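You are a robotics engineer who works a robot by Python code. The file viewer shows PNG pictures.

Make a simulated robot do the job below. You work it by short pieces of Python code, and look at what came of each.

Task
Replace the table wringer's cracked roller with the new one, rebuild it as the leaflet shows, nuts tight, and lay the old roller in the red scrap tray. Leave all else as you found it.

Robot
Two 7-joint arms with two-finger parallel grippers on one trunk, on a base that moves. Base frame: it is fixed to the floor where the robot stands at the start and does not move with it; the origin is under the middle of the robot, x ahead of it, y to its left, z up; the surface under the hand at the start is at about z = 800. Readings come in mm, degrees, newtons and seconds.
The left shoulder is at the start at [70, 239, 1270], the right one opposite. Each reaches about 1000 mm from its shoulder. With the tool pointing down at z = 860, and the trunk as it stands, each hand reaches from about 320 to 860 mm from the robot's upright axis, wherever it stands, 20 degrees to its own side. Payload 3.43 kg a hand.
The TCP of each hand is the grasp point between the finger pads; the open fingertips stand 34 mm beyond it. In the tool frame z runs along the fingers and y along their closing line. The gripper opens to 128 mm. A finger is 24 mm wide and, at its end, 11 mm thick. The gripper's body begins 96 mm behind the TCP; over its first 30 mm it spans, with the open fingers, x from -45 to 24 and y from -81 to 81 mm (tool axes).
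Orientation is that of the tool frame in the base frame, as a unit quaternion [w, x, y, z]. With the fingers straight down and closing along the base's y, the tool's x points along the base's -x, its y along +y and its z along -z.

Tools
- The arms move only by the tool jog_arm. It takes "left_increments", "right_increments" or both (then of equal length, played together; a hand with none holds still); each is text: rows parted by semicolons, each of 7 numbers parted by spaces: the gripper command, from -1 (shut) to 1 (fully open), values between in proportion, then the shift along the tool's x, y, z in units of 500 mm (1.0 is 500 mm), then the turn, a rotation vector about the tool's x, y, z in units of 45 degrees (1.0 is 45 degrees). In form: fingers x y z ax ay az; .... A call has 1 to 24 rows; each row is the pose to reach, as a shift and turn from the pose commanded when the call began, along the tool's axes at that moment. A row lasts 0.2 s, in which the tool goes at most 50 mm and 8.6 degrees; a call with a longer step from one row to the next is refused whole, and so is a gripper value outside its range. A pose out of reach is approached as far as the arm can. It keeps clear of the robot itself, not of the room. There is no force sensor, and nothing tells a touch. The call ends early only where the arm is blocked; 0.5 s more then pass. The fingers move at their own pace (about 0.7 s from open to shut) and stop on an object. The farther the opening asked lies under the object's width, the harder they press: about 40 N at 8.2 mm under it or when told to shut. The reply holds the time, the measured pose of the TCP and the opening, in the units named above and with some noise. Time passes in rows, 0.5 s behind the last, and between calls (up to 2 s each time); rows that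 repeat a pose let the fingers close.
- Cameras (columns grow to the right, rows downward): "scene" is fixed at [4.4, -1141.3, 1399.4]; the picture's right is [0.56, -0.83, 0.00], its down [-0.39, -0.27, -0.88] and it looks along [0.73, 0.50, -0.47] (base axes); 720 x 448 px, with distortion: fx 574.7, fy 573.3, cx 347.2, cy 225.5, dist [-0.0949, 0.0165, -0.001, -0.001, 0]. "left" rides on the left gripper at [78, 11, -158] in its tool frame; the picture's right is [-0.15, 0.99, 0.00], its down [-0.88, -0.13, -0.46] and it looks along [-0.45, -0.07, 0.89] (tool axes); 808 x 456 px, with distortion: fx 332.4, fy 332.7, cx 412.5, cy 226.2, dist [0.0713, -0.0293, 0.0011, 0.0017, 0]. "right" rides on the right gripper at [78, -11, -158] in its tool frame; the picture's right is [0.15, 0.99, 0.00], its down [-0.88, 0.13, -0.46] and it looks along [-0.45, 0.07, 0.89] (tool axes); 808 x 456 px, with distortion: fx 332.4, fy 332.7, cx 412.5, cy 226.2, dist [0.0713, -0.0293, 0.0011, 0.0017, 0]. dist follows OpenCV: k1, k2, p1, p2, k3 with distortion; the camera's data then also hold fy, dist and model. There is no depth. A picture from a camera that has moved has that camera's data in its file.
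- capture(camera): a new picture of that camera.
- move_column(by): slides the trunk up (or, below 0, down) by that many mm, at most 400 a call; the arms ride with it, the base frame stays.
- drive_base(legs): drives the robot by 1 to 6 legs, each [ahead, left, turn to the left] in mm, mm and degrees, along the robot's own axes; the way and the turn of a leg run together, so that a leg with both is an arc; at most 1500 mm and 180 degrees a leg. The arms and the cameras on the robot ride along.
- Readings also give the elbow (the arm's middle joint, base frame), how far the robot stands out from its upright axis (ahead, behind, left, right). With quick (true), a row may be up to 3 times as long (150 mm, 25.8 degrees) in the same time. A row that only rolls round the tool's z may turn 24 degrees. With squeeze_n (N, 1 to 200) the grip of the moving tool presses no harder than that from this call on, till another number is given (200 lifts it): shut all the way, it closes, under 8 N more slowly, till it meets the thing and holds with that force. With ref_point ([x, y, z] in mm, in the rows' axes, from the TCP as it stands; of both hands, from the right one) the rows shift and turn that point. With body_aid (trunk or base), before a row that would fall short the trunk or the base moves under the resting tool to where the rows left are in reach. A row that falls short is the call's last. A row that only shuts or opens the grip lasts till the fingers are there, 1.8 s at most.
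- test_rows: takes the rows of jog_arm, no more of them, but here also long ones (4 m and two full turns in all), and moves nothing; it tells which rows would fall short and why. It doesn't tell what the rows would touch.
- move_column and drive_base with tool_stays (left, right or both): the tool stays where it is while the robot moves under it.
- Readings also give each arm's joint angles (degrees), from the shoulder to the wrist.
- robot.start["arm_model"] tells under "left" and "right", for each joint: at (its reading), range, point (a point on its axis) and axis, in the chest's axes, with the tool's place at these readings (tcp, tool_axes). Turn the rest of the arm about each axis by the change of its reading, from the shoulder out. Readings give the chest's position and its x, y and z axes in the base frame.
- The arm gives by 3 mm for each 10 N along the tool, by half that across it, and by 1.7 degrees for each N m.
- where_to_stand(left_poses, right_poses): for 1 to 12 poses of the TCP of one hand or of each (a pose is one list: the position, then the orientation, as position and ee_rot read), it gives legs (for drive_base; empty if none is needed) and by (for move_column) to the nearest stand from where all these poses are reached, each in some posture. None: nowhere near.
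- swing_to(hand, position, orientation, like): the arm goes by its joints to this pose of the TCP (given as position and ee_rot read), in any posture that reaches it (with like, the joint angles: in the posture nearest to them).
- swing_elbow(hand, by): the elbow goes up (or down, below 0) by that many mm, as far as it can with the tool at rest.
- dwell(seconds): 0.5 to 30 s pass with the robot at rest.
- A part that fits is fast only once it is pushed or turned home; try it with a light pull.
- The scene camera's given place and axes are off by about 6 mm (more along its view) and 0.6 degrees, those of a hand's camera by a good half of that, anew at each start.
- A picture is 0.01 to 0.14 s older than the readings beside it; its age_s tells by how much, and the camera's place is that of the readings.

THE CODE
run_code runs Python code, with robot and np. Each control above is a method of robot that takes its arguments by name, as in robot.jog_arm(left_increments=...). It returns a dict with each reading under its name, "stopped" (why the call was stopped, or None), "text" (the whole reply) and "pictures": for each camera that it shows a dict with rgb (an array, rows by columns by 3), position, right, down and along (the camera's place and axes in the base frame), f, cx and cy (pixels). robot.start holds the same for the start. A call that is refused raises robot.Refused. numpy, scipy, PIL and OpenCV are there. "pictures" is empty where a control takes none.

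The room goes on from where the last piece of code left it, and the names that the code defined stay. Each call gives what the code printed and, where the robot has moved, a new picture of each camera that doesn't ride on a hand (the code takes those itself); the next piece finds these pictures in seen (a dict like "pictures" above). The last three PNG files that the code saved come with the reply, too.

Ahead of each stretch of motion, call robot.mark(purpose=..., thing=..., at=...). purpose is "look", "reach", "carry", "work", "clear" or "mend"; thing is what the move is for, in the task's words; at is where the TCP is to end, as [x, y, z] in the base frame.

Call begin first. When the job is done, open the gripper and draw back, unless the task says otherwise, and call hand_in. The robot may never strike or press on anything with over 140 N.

Request:
begin()

```text
The code runs in /workdir/runs/start0.
clock: 0.0
left_position: [678.6, 248.8, 1102.4]
left_ee_rot: [-0.001, -0.001, 1.0, 0.0]
left_grip_width: 127.8
left_joint angles: [77.0, 32.9, -56.0, 85.9, 75.8, -115.3, 46.6]
left_elbow: [438.1, 451.5, 1205.8]
right_position: [481.0, -204.7, 1125.7]
right_ee_rot: [-0.001, 0.001, 1.0, 0.0]
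right_grip_width: 128.1
right_joint angles: [84.6, 43.7, -66.1, 125.3, -81.5, 108.7, -97.8]
right_elbow: [400.6, -515.3, 1251.9]
trunk travel left (down, up): [-750.0, 190.0]
robot x, y, heading: [0.9, -0.4, -0.1]
stands out: [737.0, 299.0, 538.0, 594.0]
chest position: [5.1, -0.1, 1269.5]
chest axes: [[1.0, 0.0, -0.0044], [0.0, 1.0, 0.0001], [0.0044, -0.0001, 1.0]]
at 0 s; pictures: scene
```

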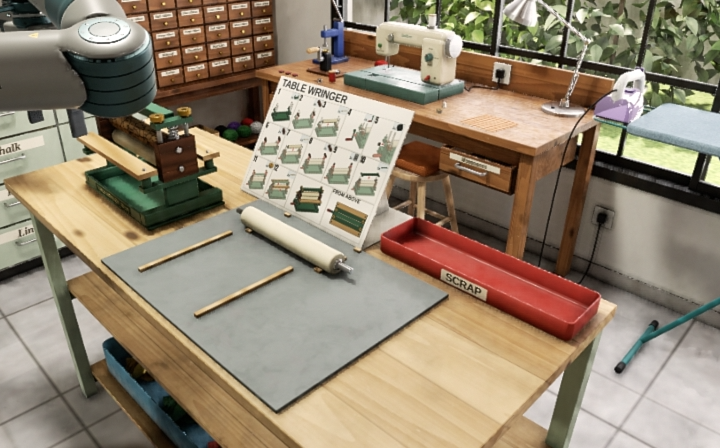

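```python
from PIL import Image
import cv2, json
print(robot.start.keys())
print(robot.start['arm_model'])
def save(p,name,scale=1):
    im=Image.fromarray(p['rgb'])
    if scale!=1: im=im.resize((int(im.width*scale),int(im.height*scale)),Image.LANCZOS)
    im.save(name)
L=robot.capture(camera='left'); R=robot.capture(camera='right')
print(L['text'])
pl=L['pictures']['left']; pr=R['pictures']['right']
print({k:v for k,v in pl.items() if k!='rgb'})
save(pl,'l0.png',2); save(pr,'r0.png',2)
ps=robot.start['pictures']['scene']
save(ps,'s0.png',2.5)
```

```text
dict_keys(['stopped', 'text', 'clock', 'left_position', 'left_ee_rot', 'left_grip_width', 'left_joint angles', 'left_elbow', 'right_position', 'right_ee_rot', 'right_grip_width', 'right_joint angles', 'right_elbow', 'trunk travel left (down, up)', 'robot x, y, heading', 'stands out', 'chest position', 'chest axes', 'pictures', 'arm_model'])
{'left': {'at': [77.05, 32.92, -56.02, 85.95, 75.81, -115.31, 46.57], 'range': [[-66.0, 170.0], [-23.0, 147.0], [-147.0, 147.0], [2.0, 144.0], [-164.0, 164.0], [-115.0, 115.0], [-172.0, 172.0]], 'point': [[64.4, 163.4, 0.6], [64.4, 239.5, 0.6], [169.6, 309.4, -23.1], [433.5, 449.6, -63.9], [525.6, 398.3, -24.4], [667.2, 248.2, 74.5], [667.7, 248.2, 19.5]], 'axis': [[0.0, -1.0, 0.0001], [0.2198, 0.0001, 0.9755], [-0.8189, -0.5435, 0.1846], [0.114, -0.4692, -0.8757], [-0.6189, 0.6559, -0.432], [-0.7255, -0.6882, -0.0056], [-0.0076, -0.0001, 1.0]], 'slides': [False, False, False, False, False, False, False], 'tcp': [669.0, 248.2, -161.5], 'tool_axes': [[-1.0, -0.001, -0.0076], [-0.001, 1.0, 0.0001], [0.0076, 0.0001, -1.0]]}, 'right': {'at': [84.64, 43.68, -66.07, 125.28, -81.47, 108.68, -97.83], 'range': [[-66.0, 170.0], [-23.0, 147.0], [-147.0, 147.0], [2.0, 144.0], [-164.0, 164.0],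 [-115.0, 115.0], [-172.0, 172.0]], 'point': [[64.4, -163.2, 0.7], [64.4, -239.3, 0.7], [157.0, -328.1, -7.6], [394.7, -513.6, -15.5], [440.1, -418.4, 23.9], [469.1, -203.6, 97.4], [469.5, -203.6, 42.4]], 'axis': [[0.0, -1.0, 0.0001], [-0.089, -0.0001, -0.996], [0.7204, -0.6906, -0.0643], [-0.1976, -0.2932, 0.9354], [0.1268, 0.9386, 0.321], [-0.9906, 0.1365, -0.0078], [0.0078, -0.0003, -1.0]], 'slides': [False, False, False, False, False, False, False], 'tcp': [470.9, -203.7, -138.6], 'tool_axes': [[-1.0, 0.0002, -0.0078], [0.0002, 1.0, -0.0003], [0.0078, -0.0003, -1.0]]}}
taken
{'position': array([ 599.9,  259.9, 1261.1]), 'right': array([0.1459, 0.9893, 0.0017]), 'down': array([ 0.8814, -0.1308,  0.454 ]), 'along': array([ 0.4494, -0.0648, -0.891 ]), 'f': 332.4, 'cx': 412.5, 'cy': 226.2, 'fy': 332.7, 'dist': array([ 0.0713, -0.0293,  0.0011,  0.0017,  0.    ]), 'model': 'radial', 'age_s': 0.03}
at 0 s; pictures: l0.png, r0.png, s0.png
```

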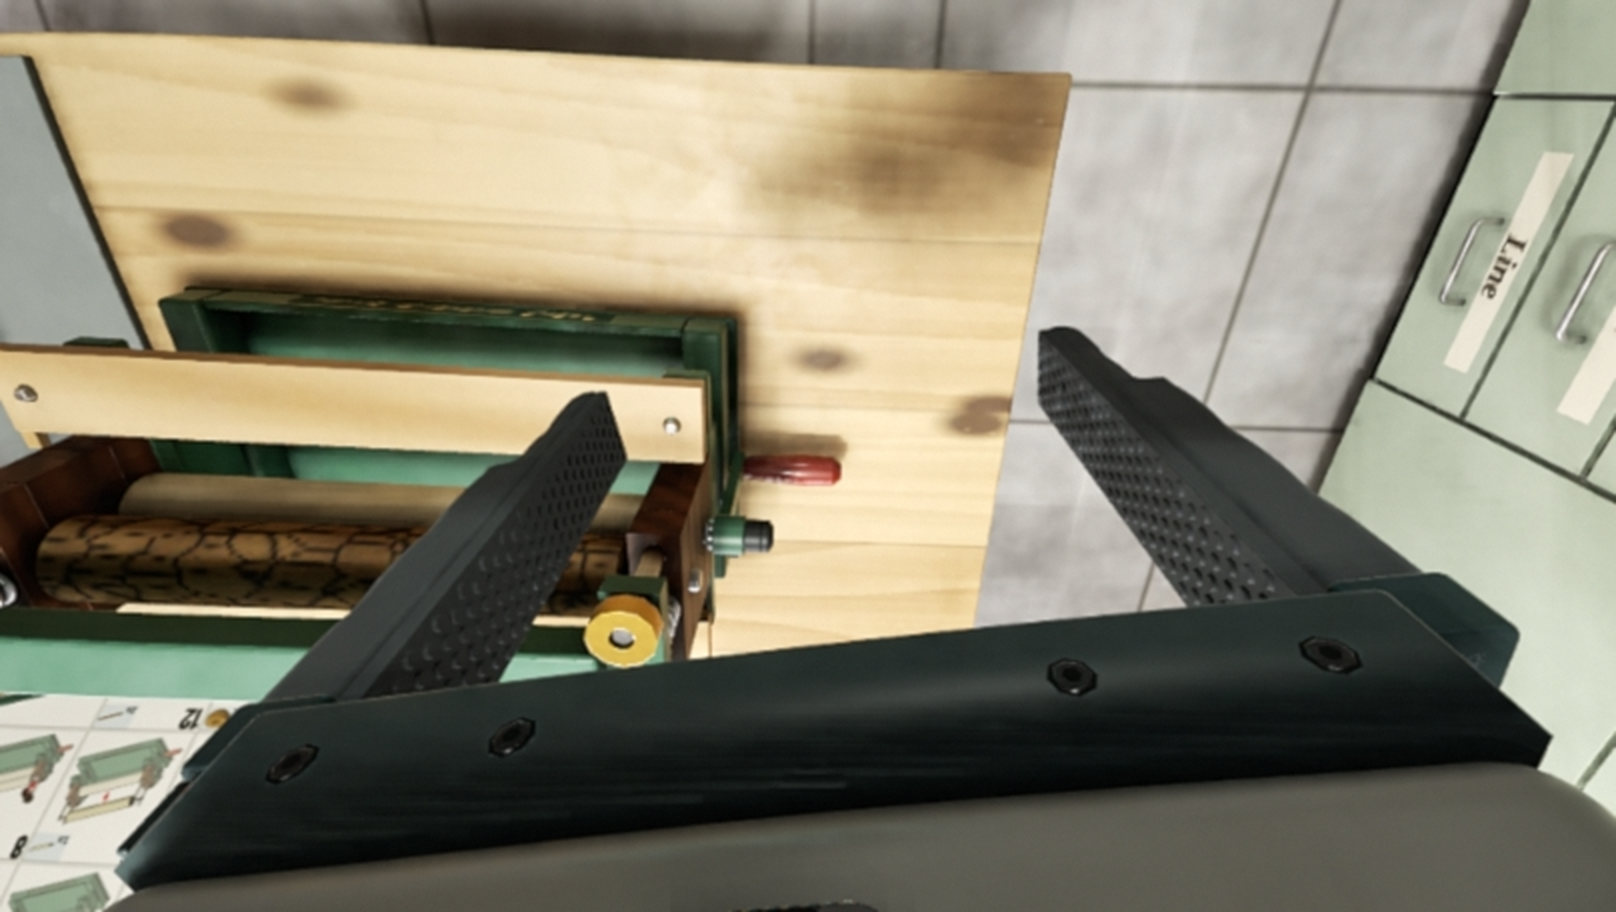

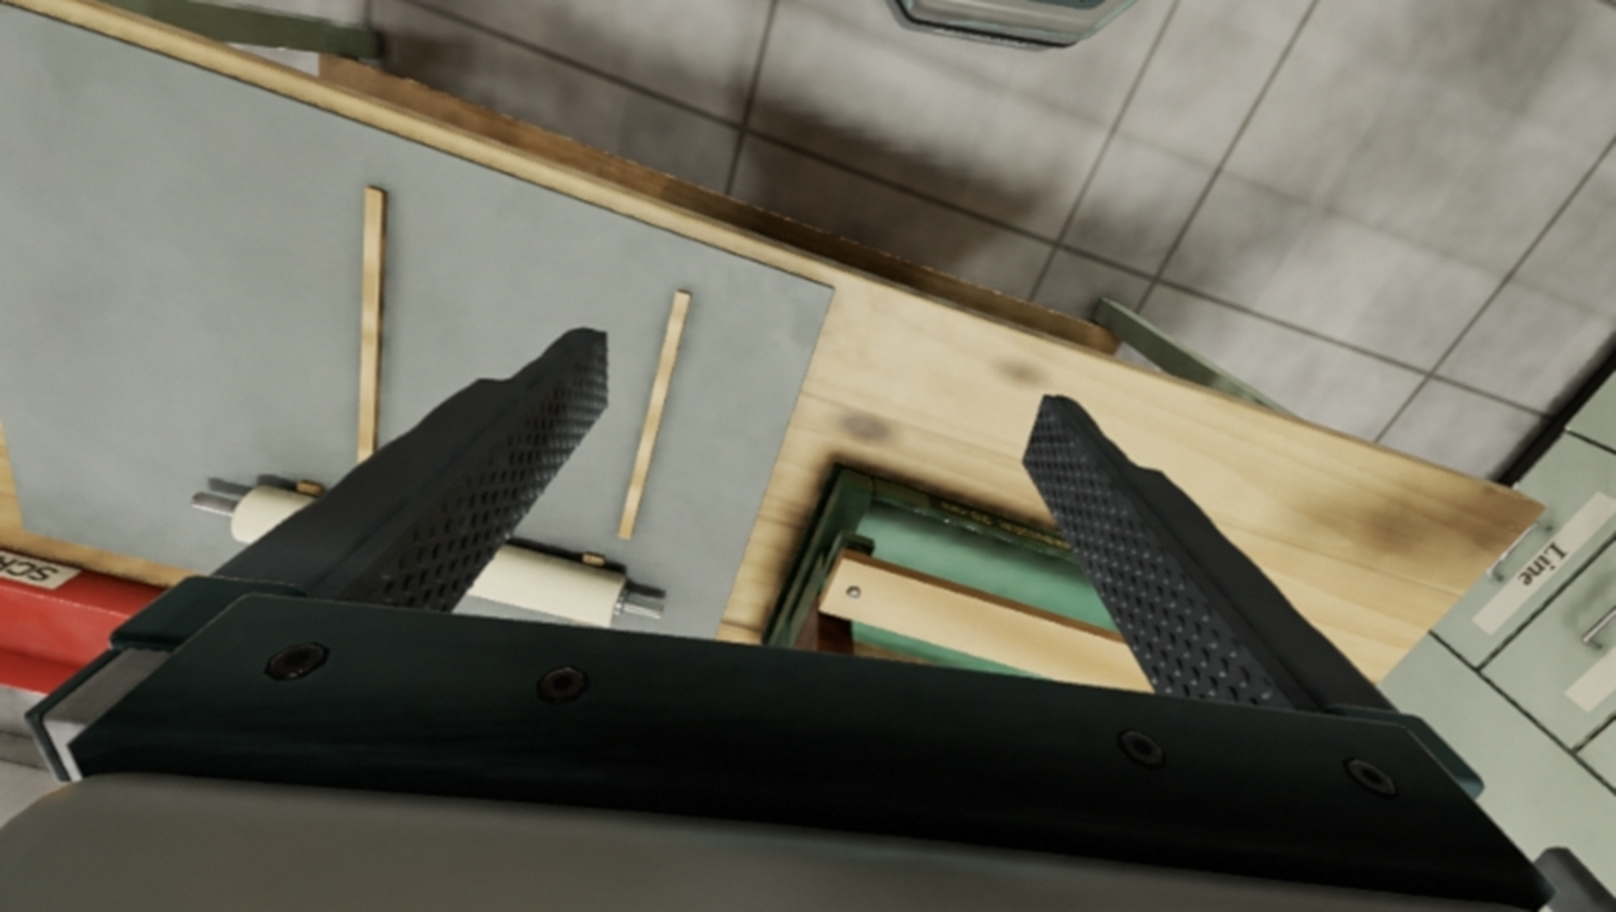

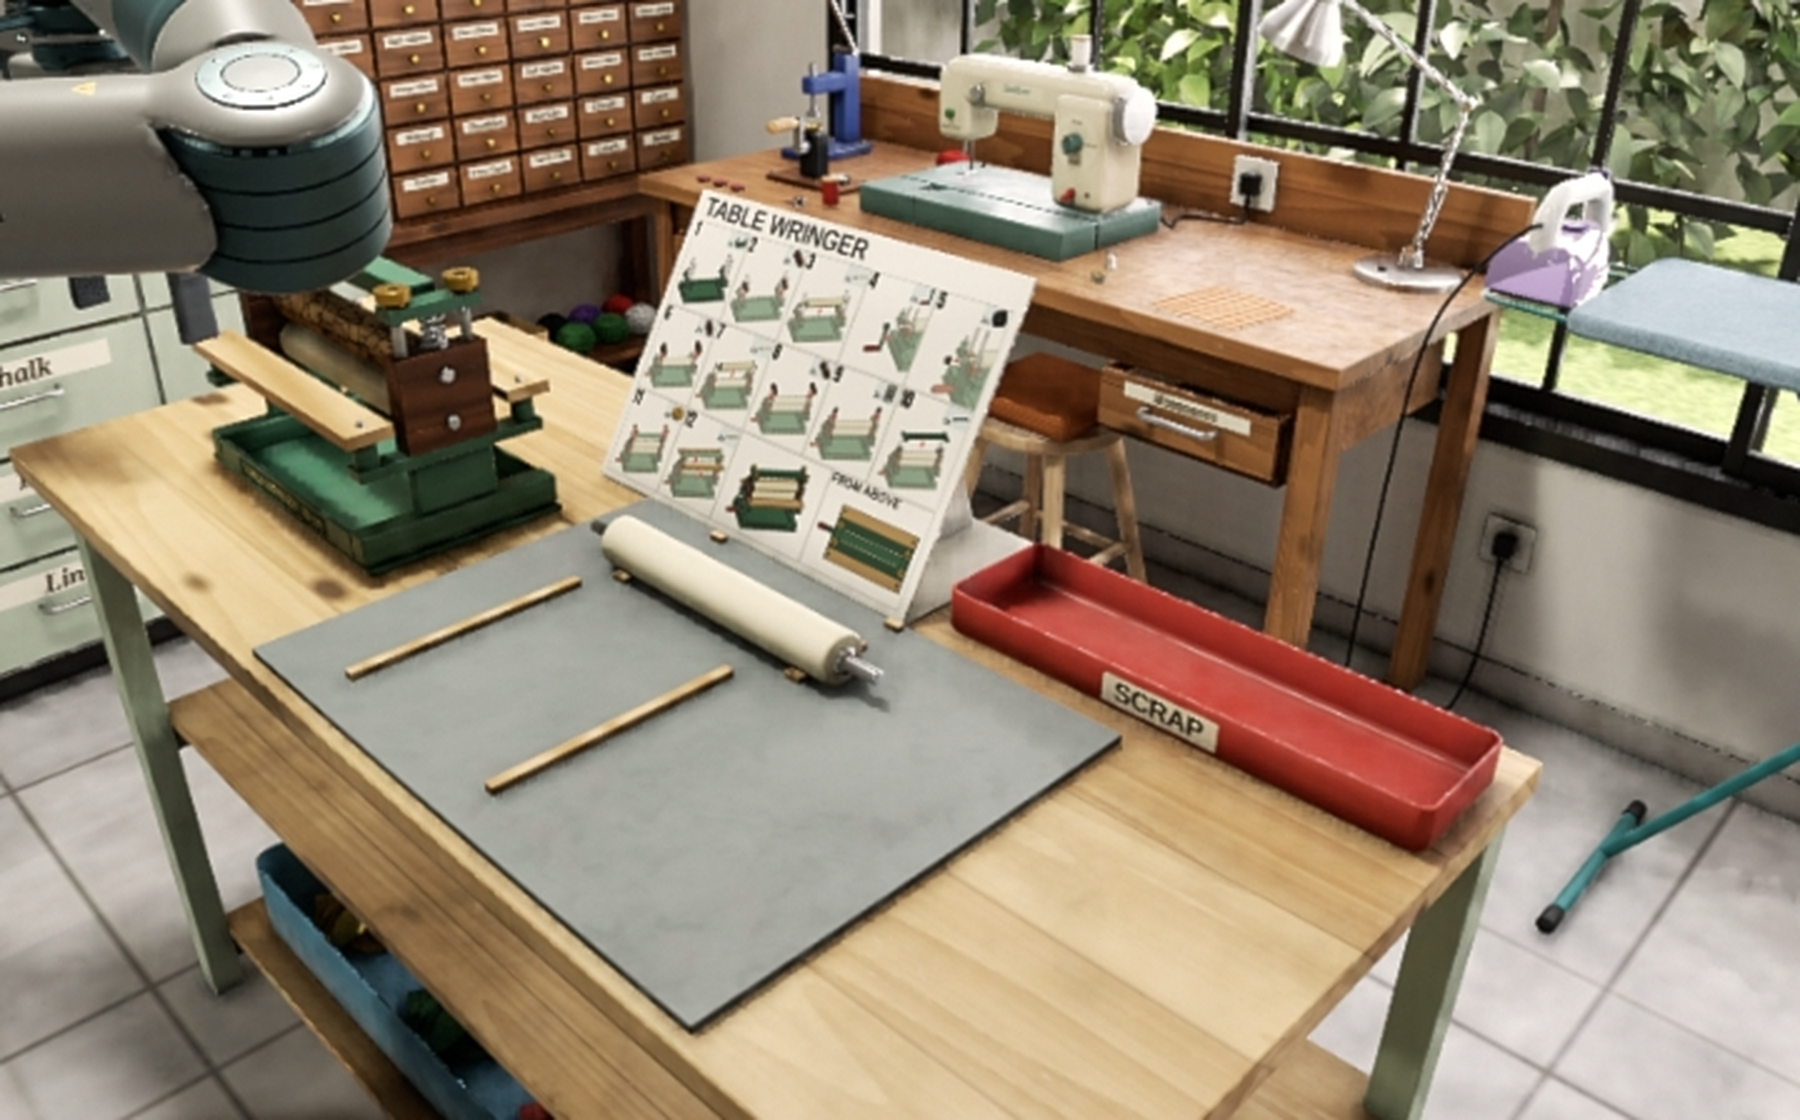

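```python
from scipy.spatial.transform import Rotation as Rot
np.set_printoptions(precision=1,suppress=True,linewidth=150)
def K(p): return np.array([[p['f'],0,p['cx']],[0,p.get('fy',p['f']),p['cy']],[0,0,1.]])
def Rc(p):
    M=np.array([p['right'],p['down'],p['along']],float).T
    U,_,Vt=np.linalg.svd(M); return U@Vt
def ray(p,uv):
    n=cv2.undistortPointsIter(np.array([[uv]],float),K(p),np.array(p['dist'],float),None,None,(3,50,1e-9))[0,0]
    d=Rc(p)@np.array([n[0],n[1],1.]); return np.array(p['position'],float),d/np.linalg.norm(d)
def onz(p,uv,z):
    o,d=ray(p,uv); return o+d*(z-o[2])/d[2]
def onplane(p,uv,p0,n):
    o,d=ray(p,uv); n=np.array(n,float); return o+d*((np.array(p0)-o)@n)/(d@n)
def proj(p,X):
    X=np.atleast_2d(np.array(X,float)); Xc=(X-np.array(p['position']))@Rc(p)
    uv,_=cv2.projectPoints(Xc,np.zeros(3),np.zeros(3),K(p),np.array(p['dist'],float)); return uv[:,0,:].squeeze()
def tri(*obs):
    A=np.zeros((3,3));b=np.zeros(3);rs=[]
    for p,uv in obs:
        o,d=ray(p,uv); P=np.eye(3)-np.outer(d,d); A+=P;b+=P@o; rs.append((o,P))
    X=np.linalg.solve(A,b); return X,np.array([np.linalg.norm(P@(X-o)) for o,P in rs])
def crop(p,box,name,s=4,grid=0,rot=False,gamma=1):
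    from PIL import ImageDraw
    rgb=p['rgb'] if isinstance(p,dict) else p
    if gamma!=1: rgb=(255*(rgb/255.)**gamma).astype(np.uint8)
    x0,y0,x1,y1=box
    im=Image.fromarray(rgb).crop(box).resize((int((x1-x0)*s),int((y1-y0)*s)),Image.BICUBIC)
    if grid:
        d=ImageDraw.Draw(im)
        for x in range((x0//grid+1)*grid,x1,grid):
            X=(x-x0+0.5)*s; d.line([(X,0),(X,8)],fill=(255,0,0)); d.text((X+2,8),str(x),fill=(255,0,0))
            for y in range((y0//grid+1)*grid,y1,grid):
                Y=(y-y0+0.5)*s; d.line([(X-3,Y),(X+3,Y)],fill=(0,255,255)); d.line([(X,Y-3),(X,Y+3)],fill=(0,255,255))
        for y in range((y0//grid+1)*grid,y1,grid):
            Y=(y-y0+0.5)*s; d.line([(0,Y),(8,Y)],fill=(255,0,0)); d.text((10,Y-5),str(y),fill=(255,0,0))
    if rot: im=im.rotate(180)
    im.save(name); return im
print({k:v for k,v in ps.items() if k!='rgb'})
for n,uv in dict(matFL=(255,652),matFR=(692,1030),matBR=(1120,740),batt1n=(350,676),batt1f=(578,580),batt2n=(490,790),batt2f=(730,670),trayFR=(1420,850),trayFL=(955,625),leafBL=(603,478),leafBR=(897,625),wrFR=(372,575),wrBR=(562,513),tabFL=(12,452),tabBR=(1540,765)).items():
    print(n,onz(ps,np.array(uv)/2.5,800))
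print('R')
for n,uv in dict(matFL=(832,287),batt1n=(683,292),batt1f=(626,538),batt2n=(375,187),wrFR=(838,465),tabFL=(1545,510)).items():
    print(n,onz(pr,np.array(uv)/2,800))
print('L')
for n,uv in dict(matFL=(27,57),wrFR=(190,290),wrFL=(735,318),tabFL=(1070,74)).items():
    print(n,onz(pl,np.array(uv)/2,800))
crop(ps,(230,65,425,260),'a.png',7)
crop(ps,(65,85,240,240),'b.png',8,grid=20)
```

```text
{'position': array([    4.4, -1141.3,  1399.4]), 'right': array([ 0.6, -0.8,  0. ]), 'down': array([-0.4, -0.3, -0.9]), 'along': array([ 0.7,  0.5, -0.5]), 'f': 574.7, 'cx': 347.2, 'cy': 225.5, 'fy': 573.3, 'dist': array([-0.1,  0. , -0. , -0. ,  0. ]), 'model': 'radial', 'age_s': 0.016}
matFL [ 526.7 -187.8  800. ]
matFR [ 421.3 -738.9  800. ]
matBR [ 808.9 -812.6  800. ]
batt1n [ 548.3 -281.4  800. ]
batt1f [ 762.9 -318.8  800. ]
batt2n [ 510.2 -481.7  800. ]
batt2f [ 724.2 -520.2  800. ]
trayFR [  804.6 -1031.7   800. ]
trayFL [ 881.8 -628.9  800. ]
leafBL [ 930.8 -188.7  800. ]
leafBR [ 855.  -589.6  800. ]
wrFR [ 666.  -161.3  800. ]
wrBR [ 850.3 -211.9  800. ]
tabFL [621.1 393.2 800. ]
tabBR [  947.6 -1078.7   800. ]
R
matFL [ 514.8 -193.1  800. ]
batt1n [ 534.3 -299.7  800. ]
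batt1f [ 757.  -338.2  800. ]
batt2n [ 495.9 -504.   800. ]
wrFR [ 659.  -166.1  800. ]
tabFL [615.4 412.  800. ]
L
matFL [ 508.  -196.4  800. ]
wrFR [ 649.  -176.7  800. ]
wrFL [718.2 179.2 800. ]
tabFL [605.  406.3 800. ]
at 0 s; pictures: a.png, b.png
```

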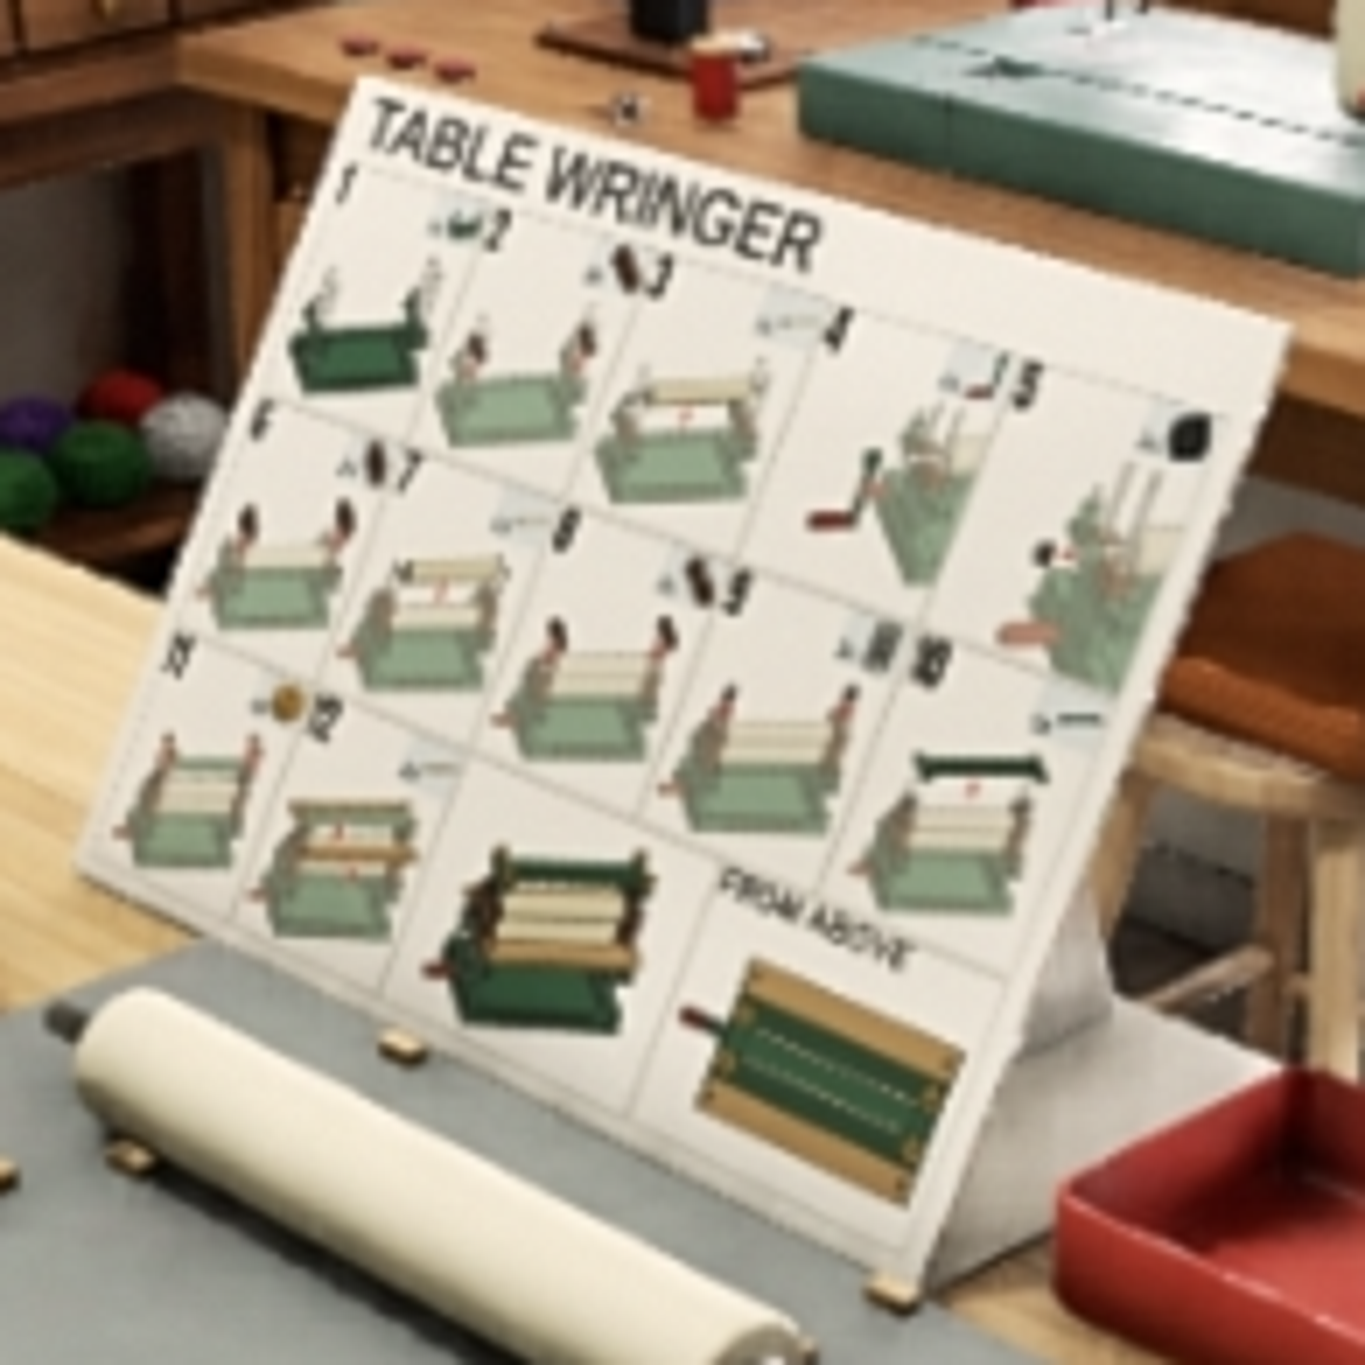

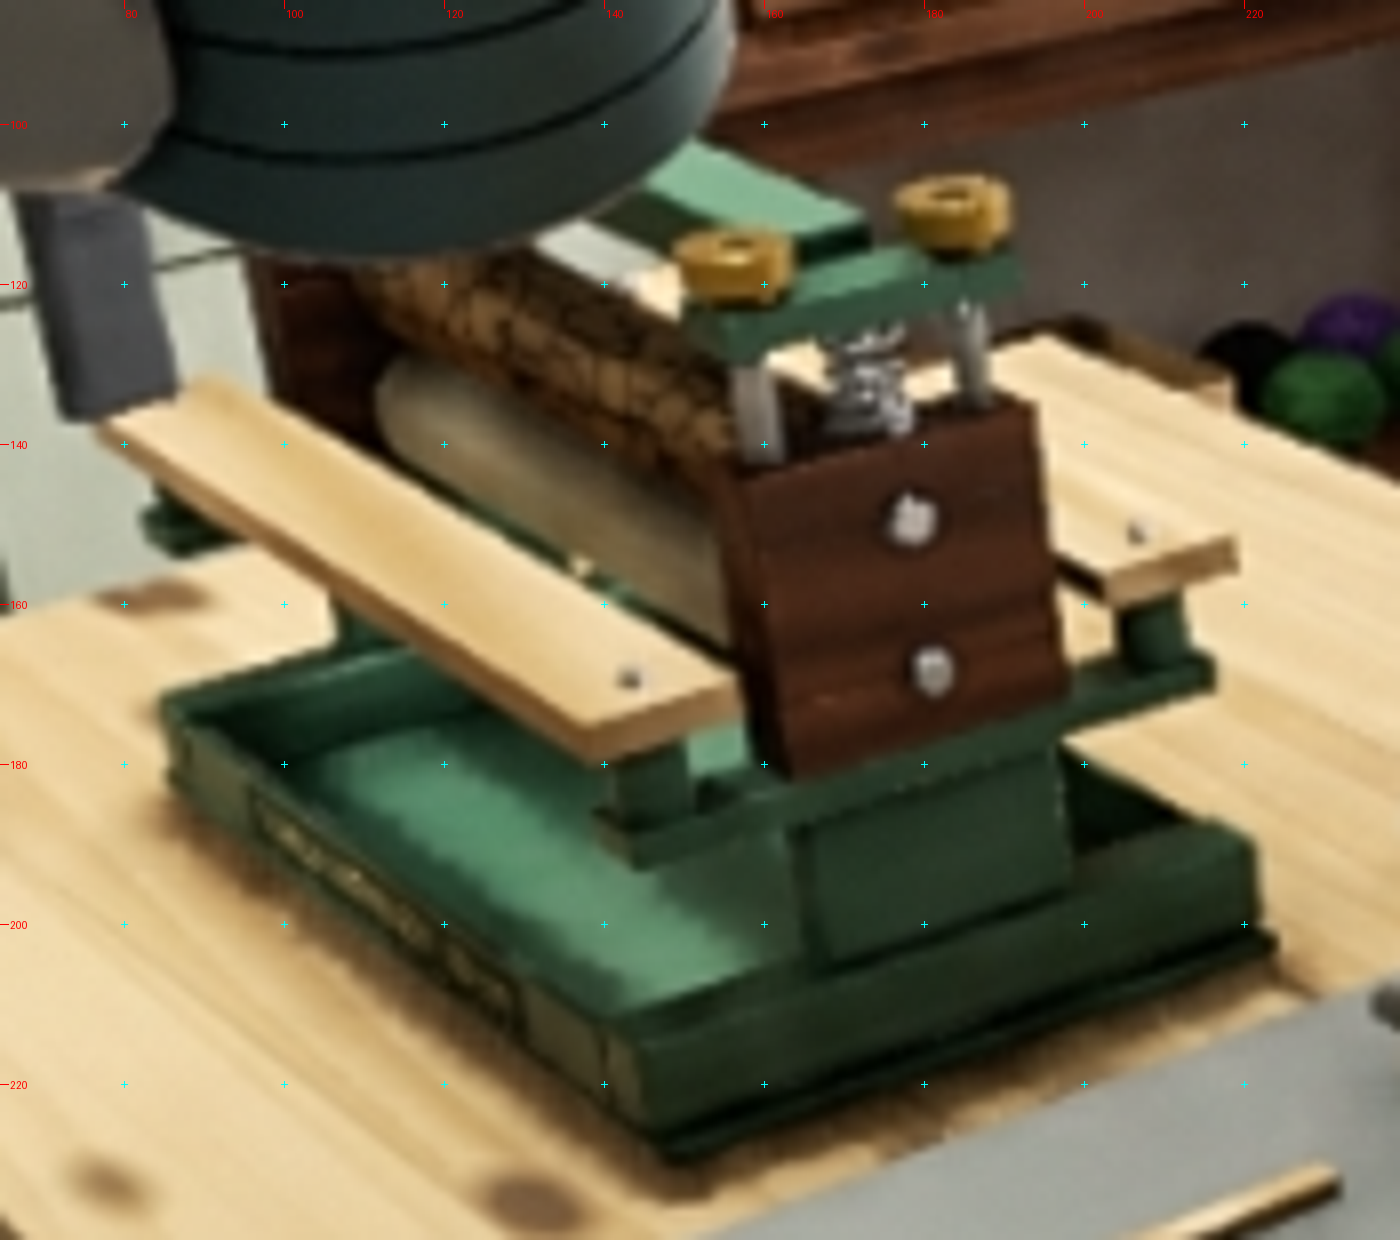

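```python
from scipy.optimize import least_squares
# table height and heading
X,e=tri((ps,(255/2.5-.3,652/2.5-.3)),(pr,(832/2,287/2)),(pl,(27/2,57/2))); print('mat FL',X,e)
X,e=tri((ps,(12/2.5-.3,450/2.5-.3)),(pr,(1545/2,510/2)),(pl,(1070/2,74/2))); print('tab FL',X,e)
X,e=tri((ps,(143.2,168.8)),(pr,(853/2,592/2)),(pl,(25/2,393/2))); print('shelf pin R',X,e)
X,e=tri((ps,(350/2.5,673/2.5)),(pr,(683/2,292/2))); print('batt',X,e)
# leaflet
def f(x):
    c=np.array([x[0],x[1],803]);a=x[2];t=x[3];w=x[4];h=x[5]
    v=np.array([-np.sin(a),np.cos(a),0]);u=np.array([np.cos(a),np.sin(a),0]);up=u*np.sin(t)+np.array([0,0,np.cos(t)])
    P=[c+v*w/2,c-v*w/2,c+v*w/2+up*h,c-v*w/2+up*h]
    return (proj(ps,P)-np.array([(230+75/7,65+875/7),(230+912/7,65+1295/7),(230+358/7,65+78/7),(230+1292/7,65+325/7)])+.5).ravel()
r=least_squares(f,[890,-390,-.18,.4,400,300]); print(r.x,np.degrees(r.x[2:4]),r.fun)
for z in (980,1000,1020): print(z,onz(ps,(156.5,115.5),z),onz(ps,(183.5,109),z),onz(pl,(310.5,318),z))
for z in (100,200,300): print('base',onz(pr,(520,22),z))
AM=robot.start['arm_model']
def fk(side,q,cp,cax):
    m=AM[side]; R=np.eye(3); t=np.zeros(3); pts=[]
    for i in range(7):
        a=np.array(m['axis'][i]);a/=np.linalg.norm(a);p=np.array(m['point'][i])
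        pts.append(R@p+t)
        Ri=Rot.from_rotvec(a*np.radians(q[i]-m['at'][i])).as_matrix()
        t=t+R@(p-Ri@p); R=R@Ri
    C=np.array(cax).T
    return np.array(cp)+C@(R@np.array(m['tcp'])+t), C@R@np.array(m['tool_axes']).T, [np.array(cp)+C@p for p in pts]
s=robot.start
print(fk('left',s['left_joint angles'],s['chest position'],s['chest axes']))
```

```text
mat FL [ 514.6 -194.1  805.5] [7.3 1.2 6.1]
tab FL [613.3 401.5 804.7] [10.8  2.8  8.9]
shelf pin R [ 675.5 -158.   939.4] [5.2 2.1 5.6]
batt [ 534.  -298.7  814.3] [3.6 3.6]
[ 892.9 -388.4   -0.2    0.5  418.7  299.8] [-10.8  30. ] [-0.4 -0.2  0.4  0.2  0.4 -0.  -0.5 -0. ]
980 [862.1  11.6 980. ] [936.2  -3.  980. ] [836.3 113.  980. ]
1000 [ 821.2  -43.4 1000. ] [ 891.8  -57.3 1000. ] [ 819.5  123.5 1000. ]
1020 [ 780.3  -98.4 1020. ] [ 847.4 -111.6 1020. ] [ 802.6  133.9 1020. ]
base [278.6  91.8 100. ]
base [289.   65.9 200. ]
base [299.5  40.1 300. ]
(array([ 673.4,  248.1, 1104.6]), array([[-1., -0.,  0.],
       [-0.,  1., -0.],
       [-0., -0., -1.]]), [array([  69.5,  163.3, 1269.8]), array([  69.5,  239.4, 1269.8]), array([ 174.6,  309.3, 1245.6]), array([ 438.3,  449.4, 1203.4]), array([ 530.7,  398.1, 1242.4]), array([ 672.9,  248.1, 1340.6]), array([ 673.1,  248.1, 1285.6])])
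at 0 s; pictures: none, as the robot has not moved
```

```python
A0=np.radians(-10.7)
TR=Rot.from_rotvec([0,0,A0]).as_matrix()
def W(u,v=None,z=None):
    p=np.array(u,float) if v is None else np.array([u,v,z],float)
    return p@TR.T
def T(p): return np.array(p,float)@TR
def q2R(q): return Rot.from_quat([q[1],q[2],q[3],q[0]]).as_matrix()
def R2q(R): q=Rot.from_matrix(R).as_quat(); return [q[3],q[0],q[1],q[2]]
def Rz(d): return Rot.from_rotvec([0,0,np.radians(d)]).as_matrix()
def Ry(d): return Rot.from_rotvec([0,np.radians(d),0]).as_matrix()
def Rx(d): return Rot.from_rotvec([np.radians(d),0,0]).as_matrix()
def down(psi=0,tilt=0): return TR@Ry(-tilt)@Rz(psi)@np.diag([-1.,1,-1])
def yaw(R): x=-(TR.T@R)[:,0]; return np.degrees(np.arctan2(x[1],x[0]))
ST={}
def upd(r):
    for k,v in r.items():
        if k not in('pictures','text'): ST[k]=v
    return r
def show():
    for s in('left','right'):
        R=q2R(ST[s+'_ee_rot']); print(s,'uvz',T(ST[s+'_position']),'yaw %.1f'%yaw(R),'zdir',np.round(T(R[:,2])*57.3,1),'w',ST[s+'_grip_width'],'q',ST[s+'_joint angles'])
    print('t',ST['clock'],'stopped',ST['stopped'],'chest',ST['chest position'])
PIC={}
def cap(cam,name=None):
    r=robot.capture(camera=cam); p=r['pictures'][cam]
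    if name: PIC[name]=p
    return p
print(L.keys())
robot.mark(purpose='reach',thing='table wringer',at=W(849,249,1232).tolist())
upd(robot.move_column(by=130))
r=upd(robot.drive_base(legs=[[170,-16,-10.7]])); print(r['text']); show()
save(cap('left','l1'),'l.png',2); save(cap('right','r1'),'r.png',2)
```

```text
dict_keys(['stopped', 'text', 'taken', 'pictures'])
clock: 4.8
left_position: [883.4, 81.2, 1233.0]
left_ee_rot: [-0.001, 0.097, 0.995, 0.0]
left_grip_width: 127.8
left_joint angles: [77.1, 32.9, -56.0, 85.9, 75.9, -115.4, 46.5]
left_elbow: [686.4, 322.7, 1334.2]
right_position: [602.6, -324.6, 1256.9]
right_ee_rot: [-0.001, 0.096, 0.995, 0.0]
right_grip_width: 128.1
right_joint angles: [84.6, 43.7, -65.9, 125.3, -81.3, 108.8, -97.8]
right_elbow: [463.3, -612.0, 1377.3]
trunk travel left (down, up): [-879.0, 61.0]
robot x, y, heading: [173.6, -33.9, -11.2]
stands out: [737.0, 299.0, 538.0, 594.0]
chest position: [175.3, -33.1, 1398.4]
chest axes: [[0.9814, -0.192, -0.004], [0.192, 0.9814, 0.0], [0.0039, -0.0007, 1.0]]
left uvz [ 853.   243.8 1233. ] yaw -0.4 zdir [ -0.1  -0.  -57.3] w 127.8 q [77.1, 32.9, -56.0, 85.9, 75.9, -115.4, 46.5]
right uvz [ 652.4 -207.1 1256.9] yaw -0.3 zdir [ -0.1  -0.  -57.3] w 128.1 q [84.6, 43.7, -65.9, 125.3, -81.3, 108.8, -97.8]
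t 4.8 stopped None chest [175.3, -33.1, 1398.4]
at 5 s; pictures: scene, l.png, r.png
```

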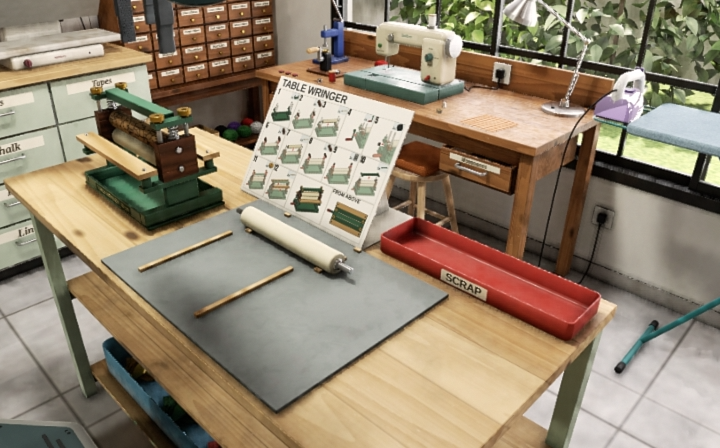

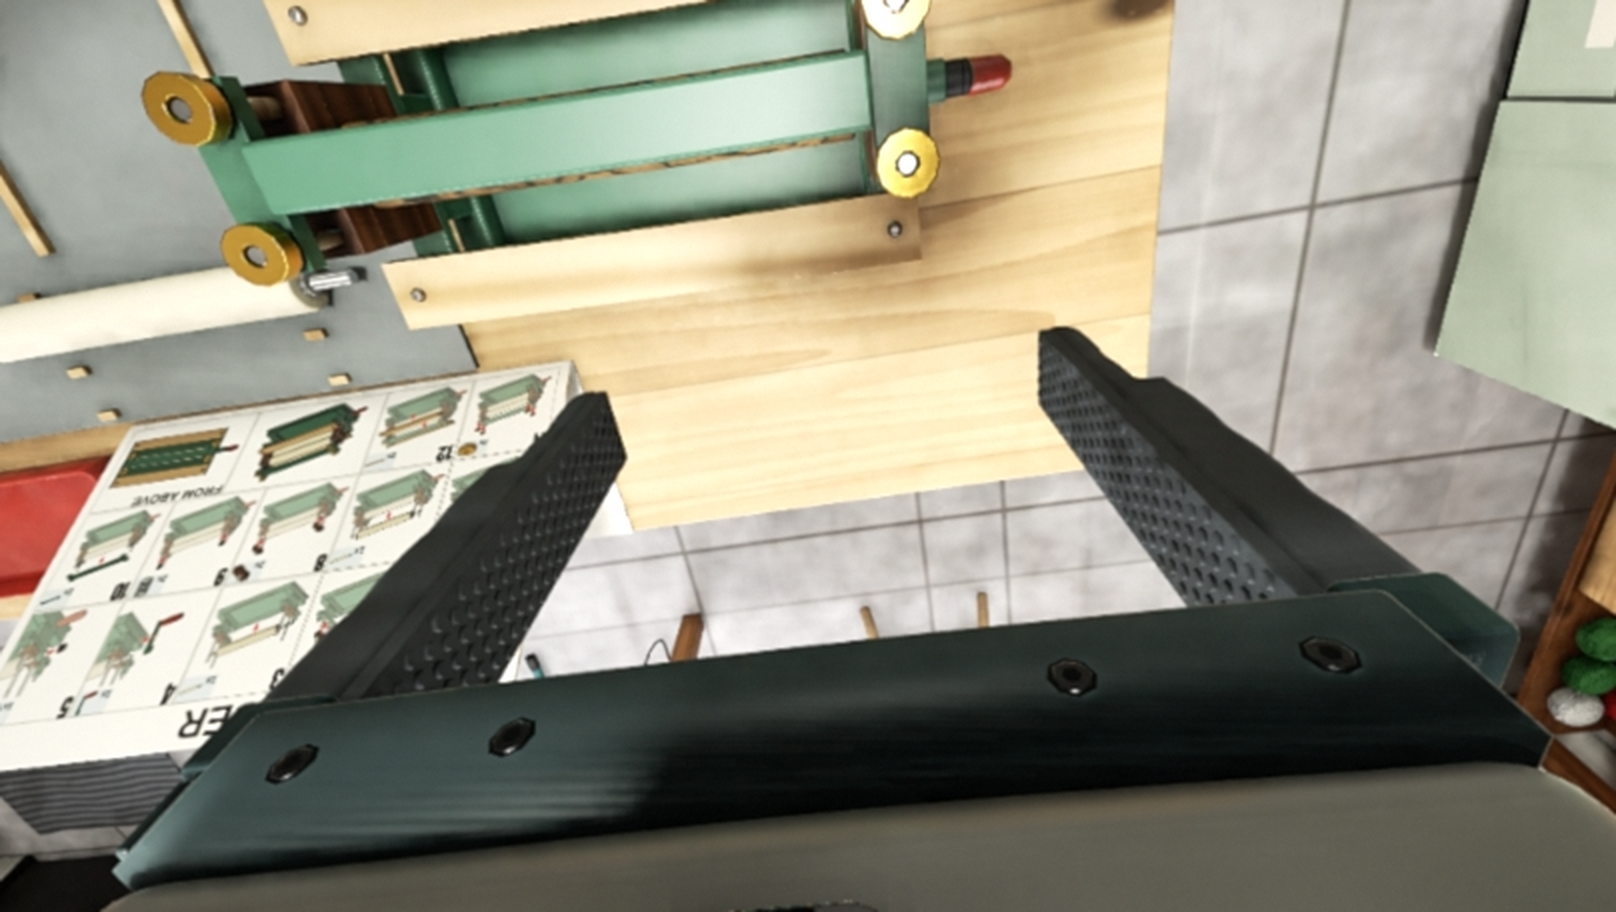

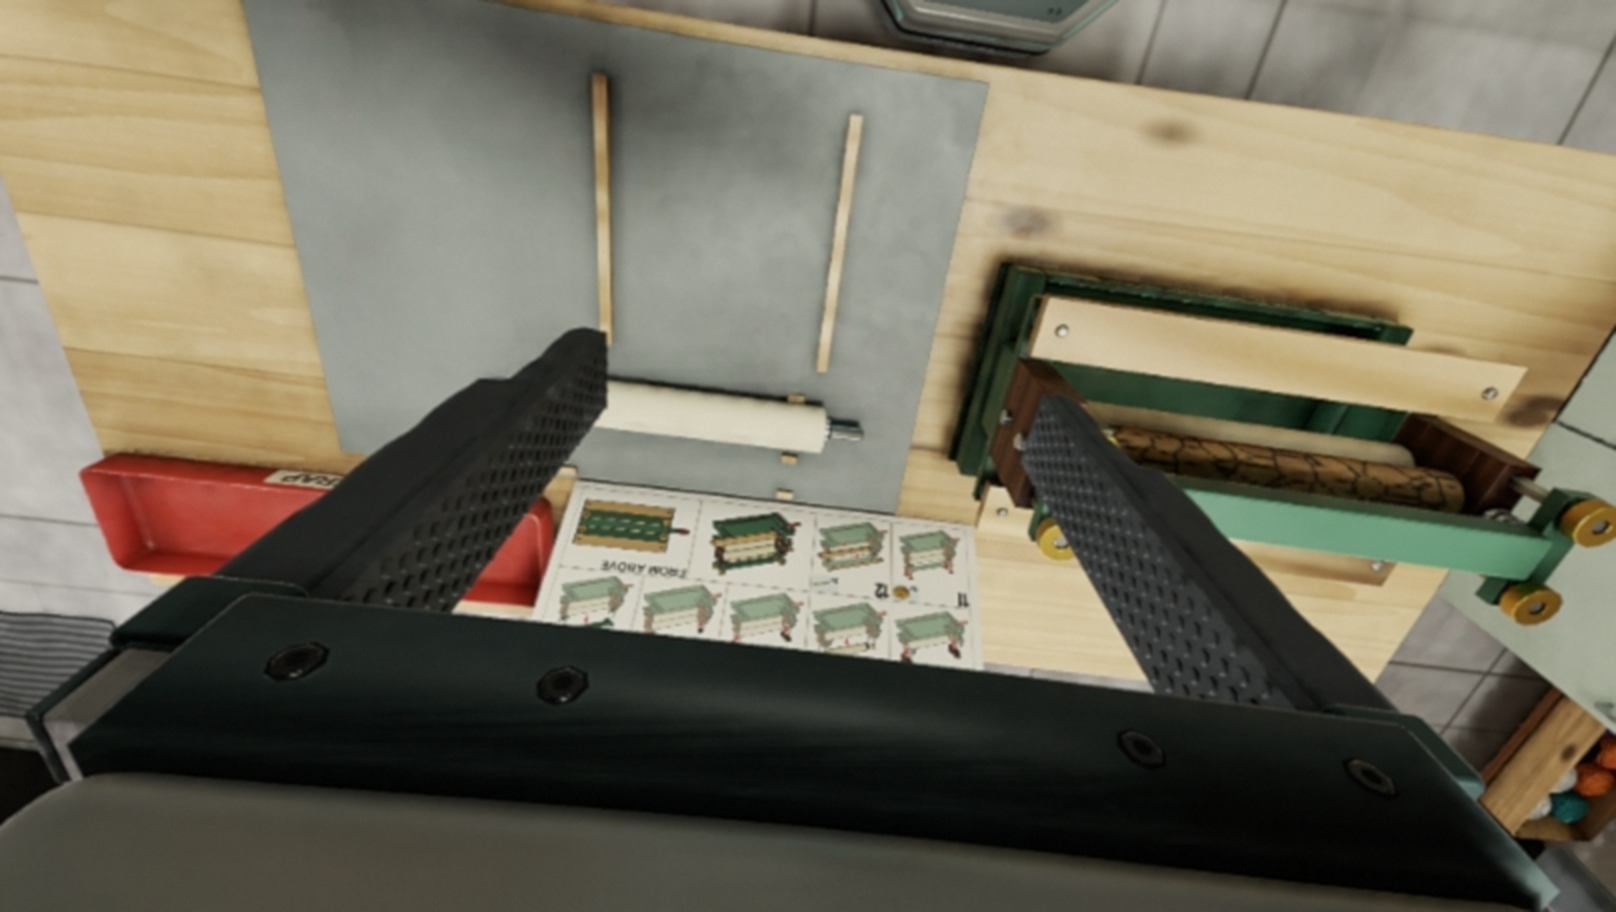

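```python
PIC['s1']=seen['scene']; PIC['l0']=pl; PIC['r0']=pr; PIC['s0']=ps
l1,r1,s1=PIC['l1'],PIC['r1'],PIC['s1']
h=lambda x,y:(x/2-.25,y/2-.25)
def ptri(n,*o):
    X,e=tri(*o); print(n,T(X),e); return T(X)
ptri('LF',(pl,h(621,637)),(l1,h(896,2)),(r1,h(1598,526)))
ptri('LR',(l1,h(908,163)),(r1,h(1536,607)))
ptri('RF',(l1,h(178,111)),(r1,h(1056,541)),(s1,(156.5,115)))
ptri('RR',(l1,h(254,257)),(s1,(183.5,108.7)))
ptri('pinRF',(l1,h(297,16)),(r1,h(1062,331)),(pr,h(853,592)),(pl,h(25,393)))
ptri('pinLF',(r1,h(1489,394)),(pl,h(672,426)))
ptri('pinLR',(r1,h(1378,566)),(l1,h(895,229)))
ptri('pinRR',(r1,h(1002,512)),(l1,h(418,295)))
ptri('batt1n',(r1,h(856,116)),(pr,h(683,292)))
ptri('batt1f',(r1,h(822,372)),(pr,h(626,538)),(l1,h(45,252)))
ptri('batt2n',(r1,h(599,74)),(pr,h(375,187)))
ptri('matFL',(r1,h(988,84)),(pr,h(832,287)),(pl,h(27,57)))
ptri('shaftL',(r1,h(860,432)),(pr,h(662,605)),(l1,h(354,277)))
crop(s1,(65,70,240,240),'b.png',8,grid=20)
crop(l1,(40,0,240,180),'a.png',7,grid=20)
```

```text
LF [ 740.6  290.2 1048.2] [1.8 0.3 1.9]
LR [ 803.6  288.6 1051.6] [1.4 1.4]
RF [ 756.2  -34.9 1058.1] [22.9 36.3 15.1]
RR [ 802.7  -36.5 1046.9] [4.6 4.6]
pinRF [689.7 -28.4 941.4] [1.3 2.6 2.2 3.7]
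pinLF [695.3 291.9 938.9] [2.7 2.7]
pinLR [849.7 287.3 945.2] [2.3 2.3]
pinRR [845.2 -30.5 943.2] [2. 2.]
batt1n [ 577.2 -193.4  812.4] [0.9 0.9]
batt1f [ 749.7 -198.8  940.9] [ 3.9 45.  48.1]
batt2n [ 577.8 -395.5  812.4] [1.4 1.4]
matFL [539.3 -93.9 805.3] [2.9 1.6 3.8]
shaftL [ 841.  -145.2  831.4] [1.9 0.4 1.8]
at 5 s; pictures: b.png, a.png
```

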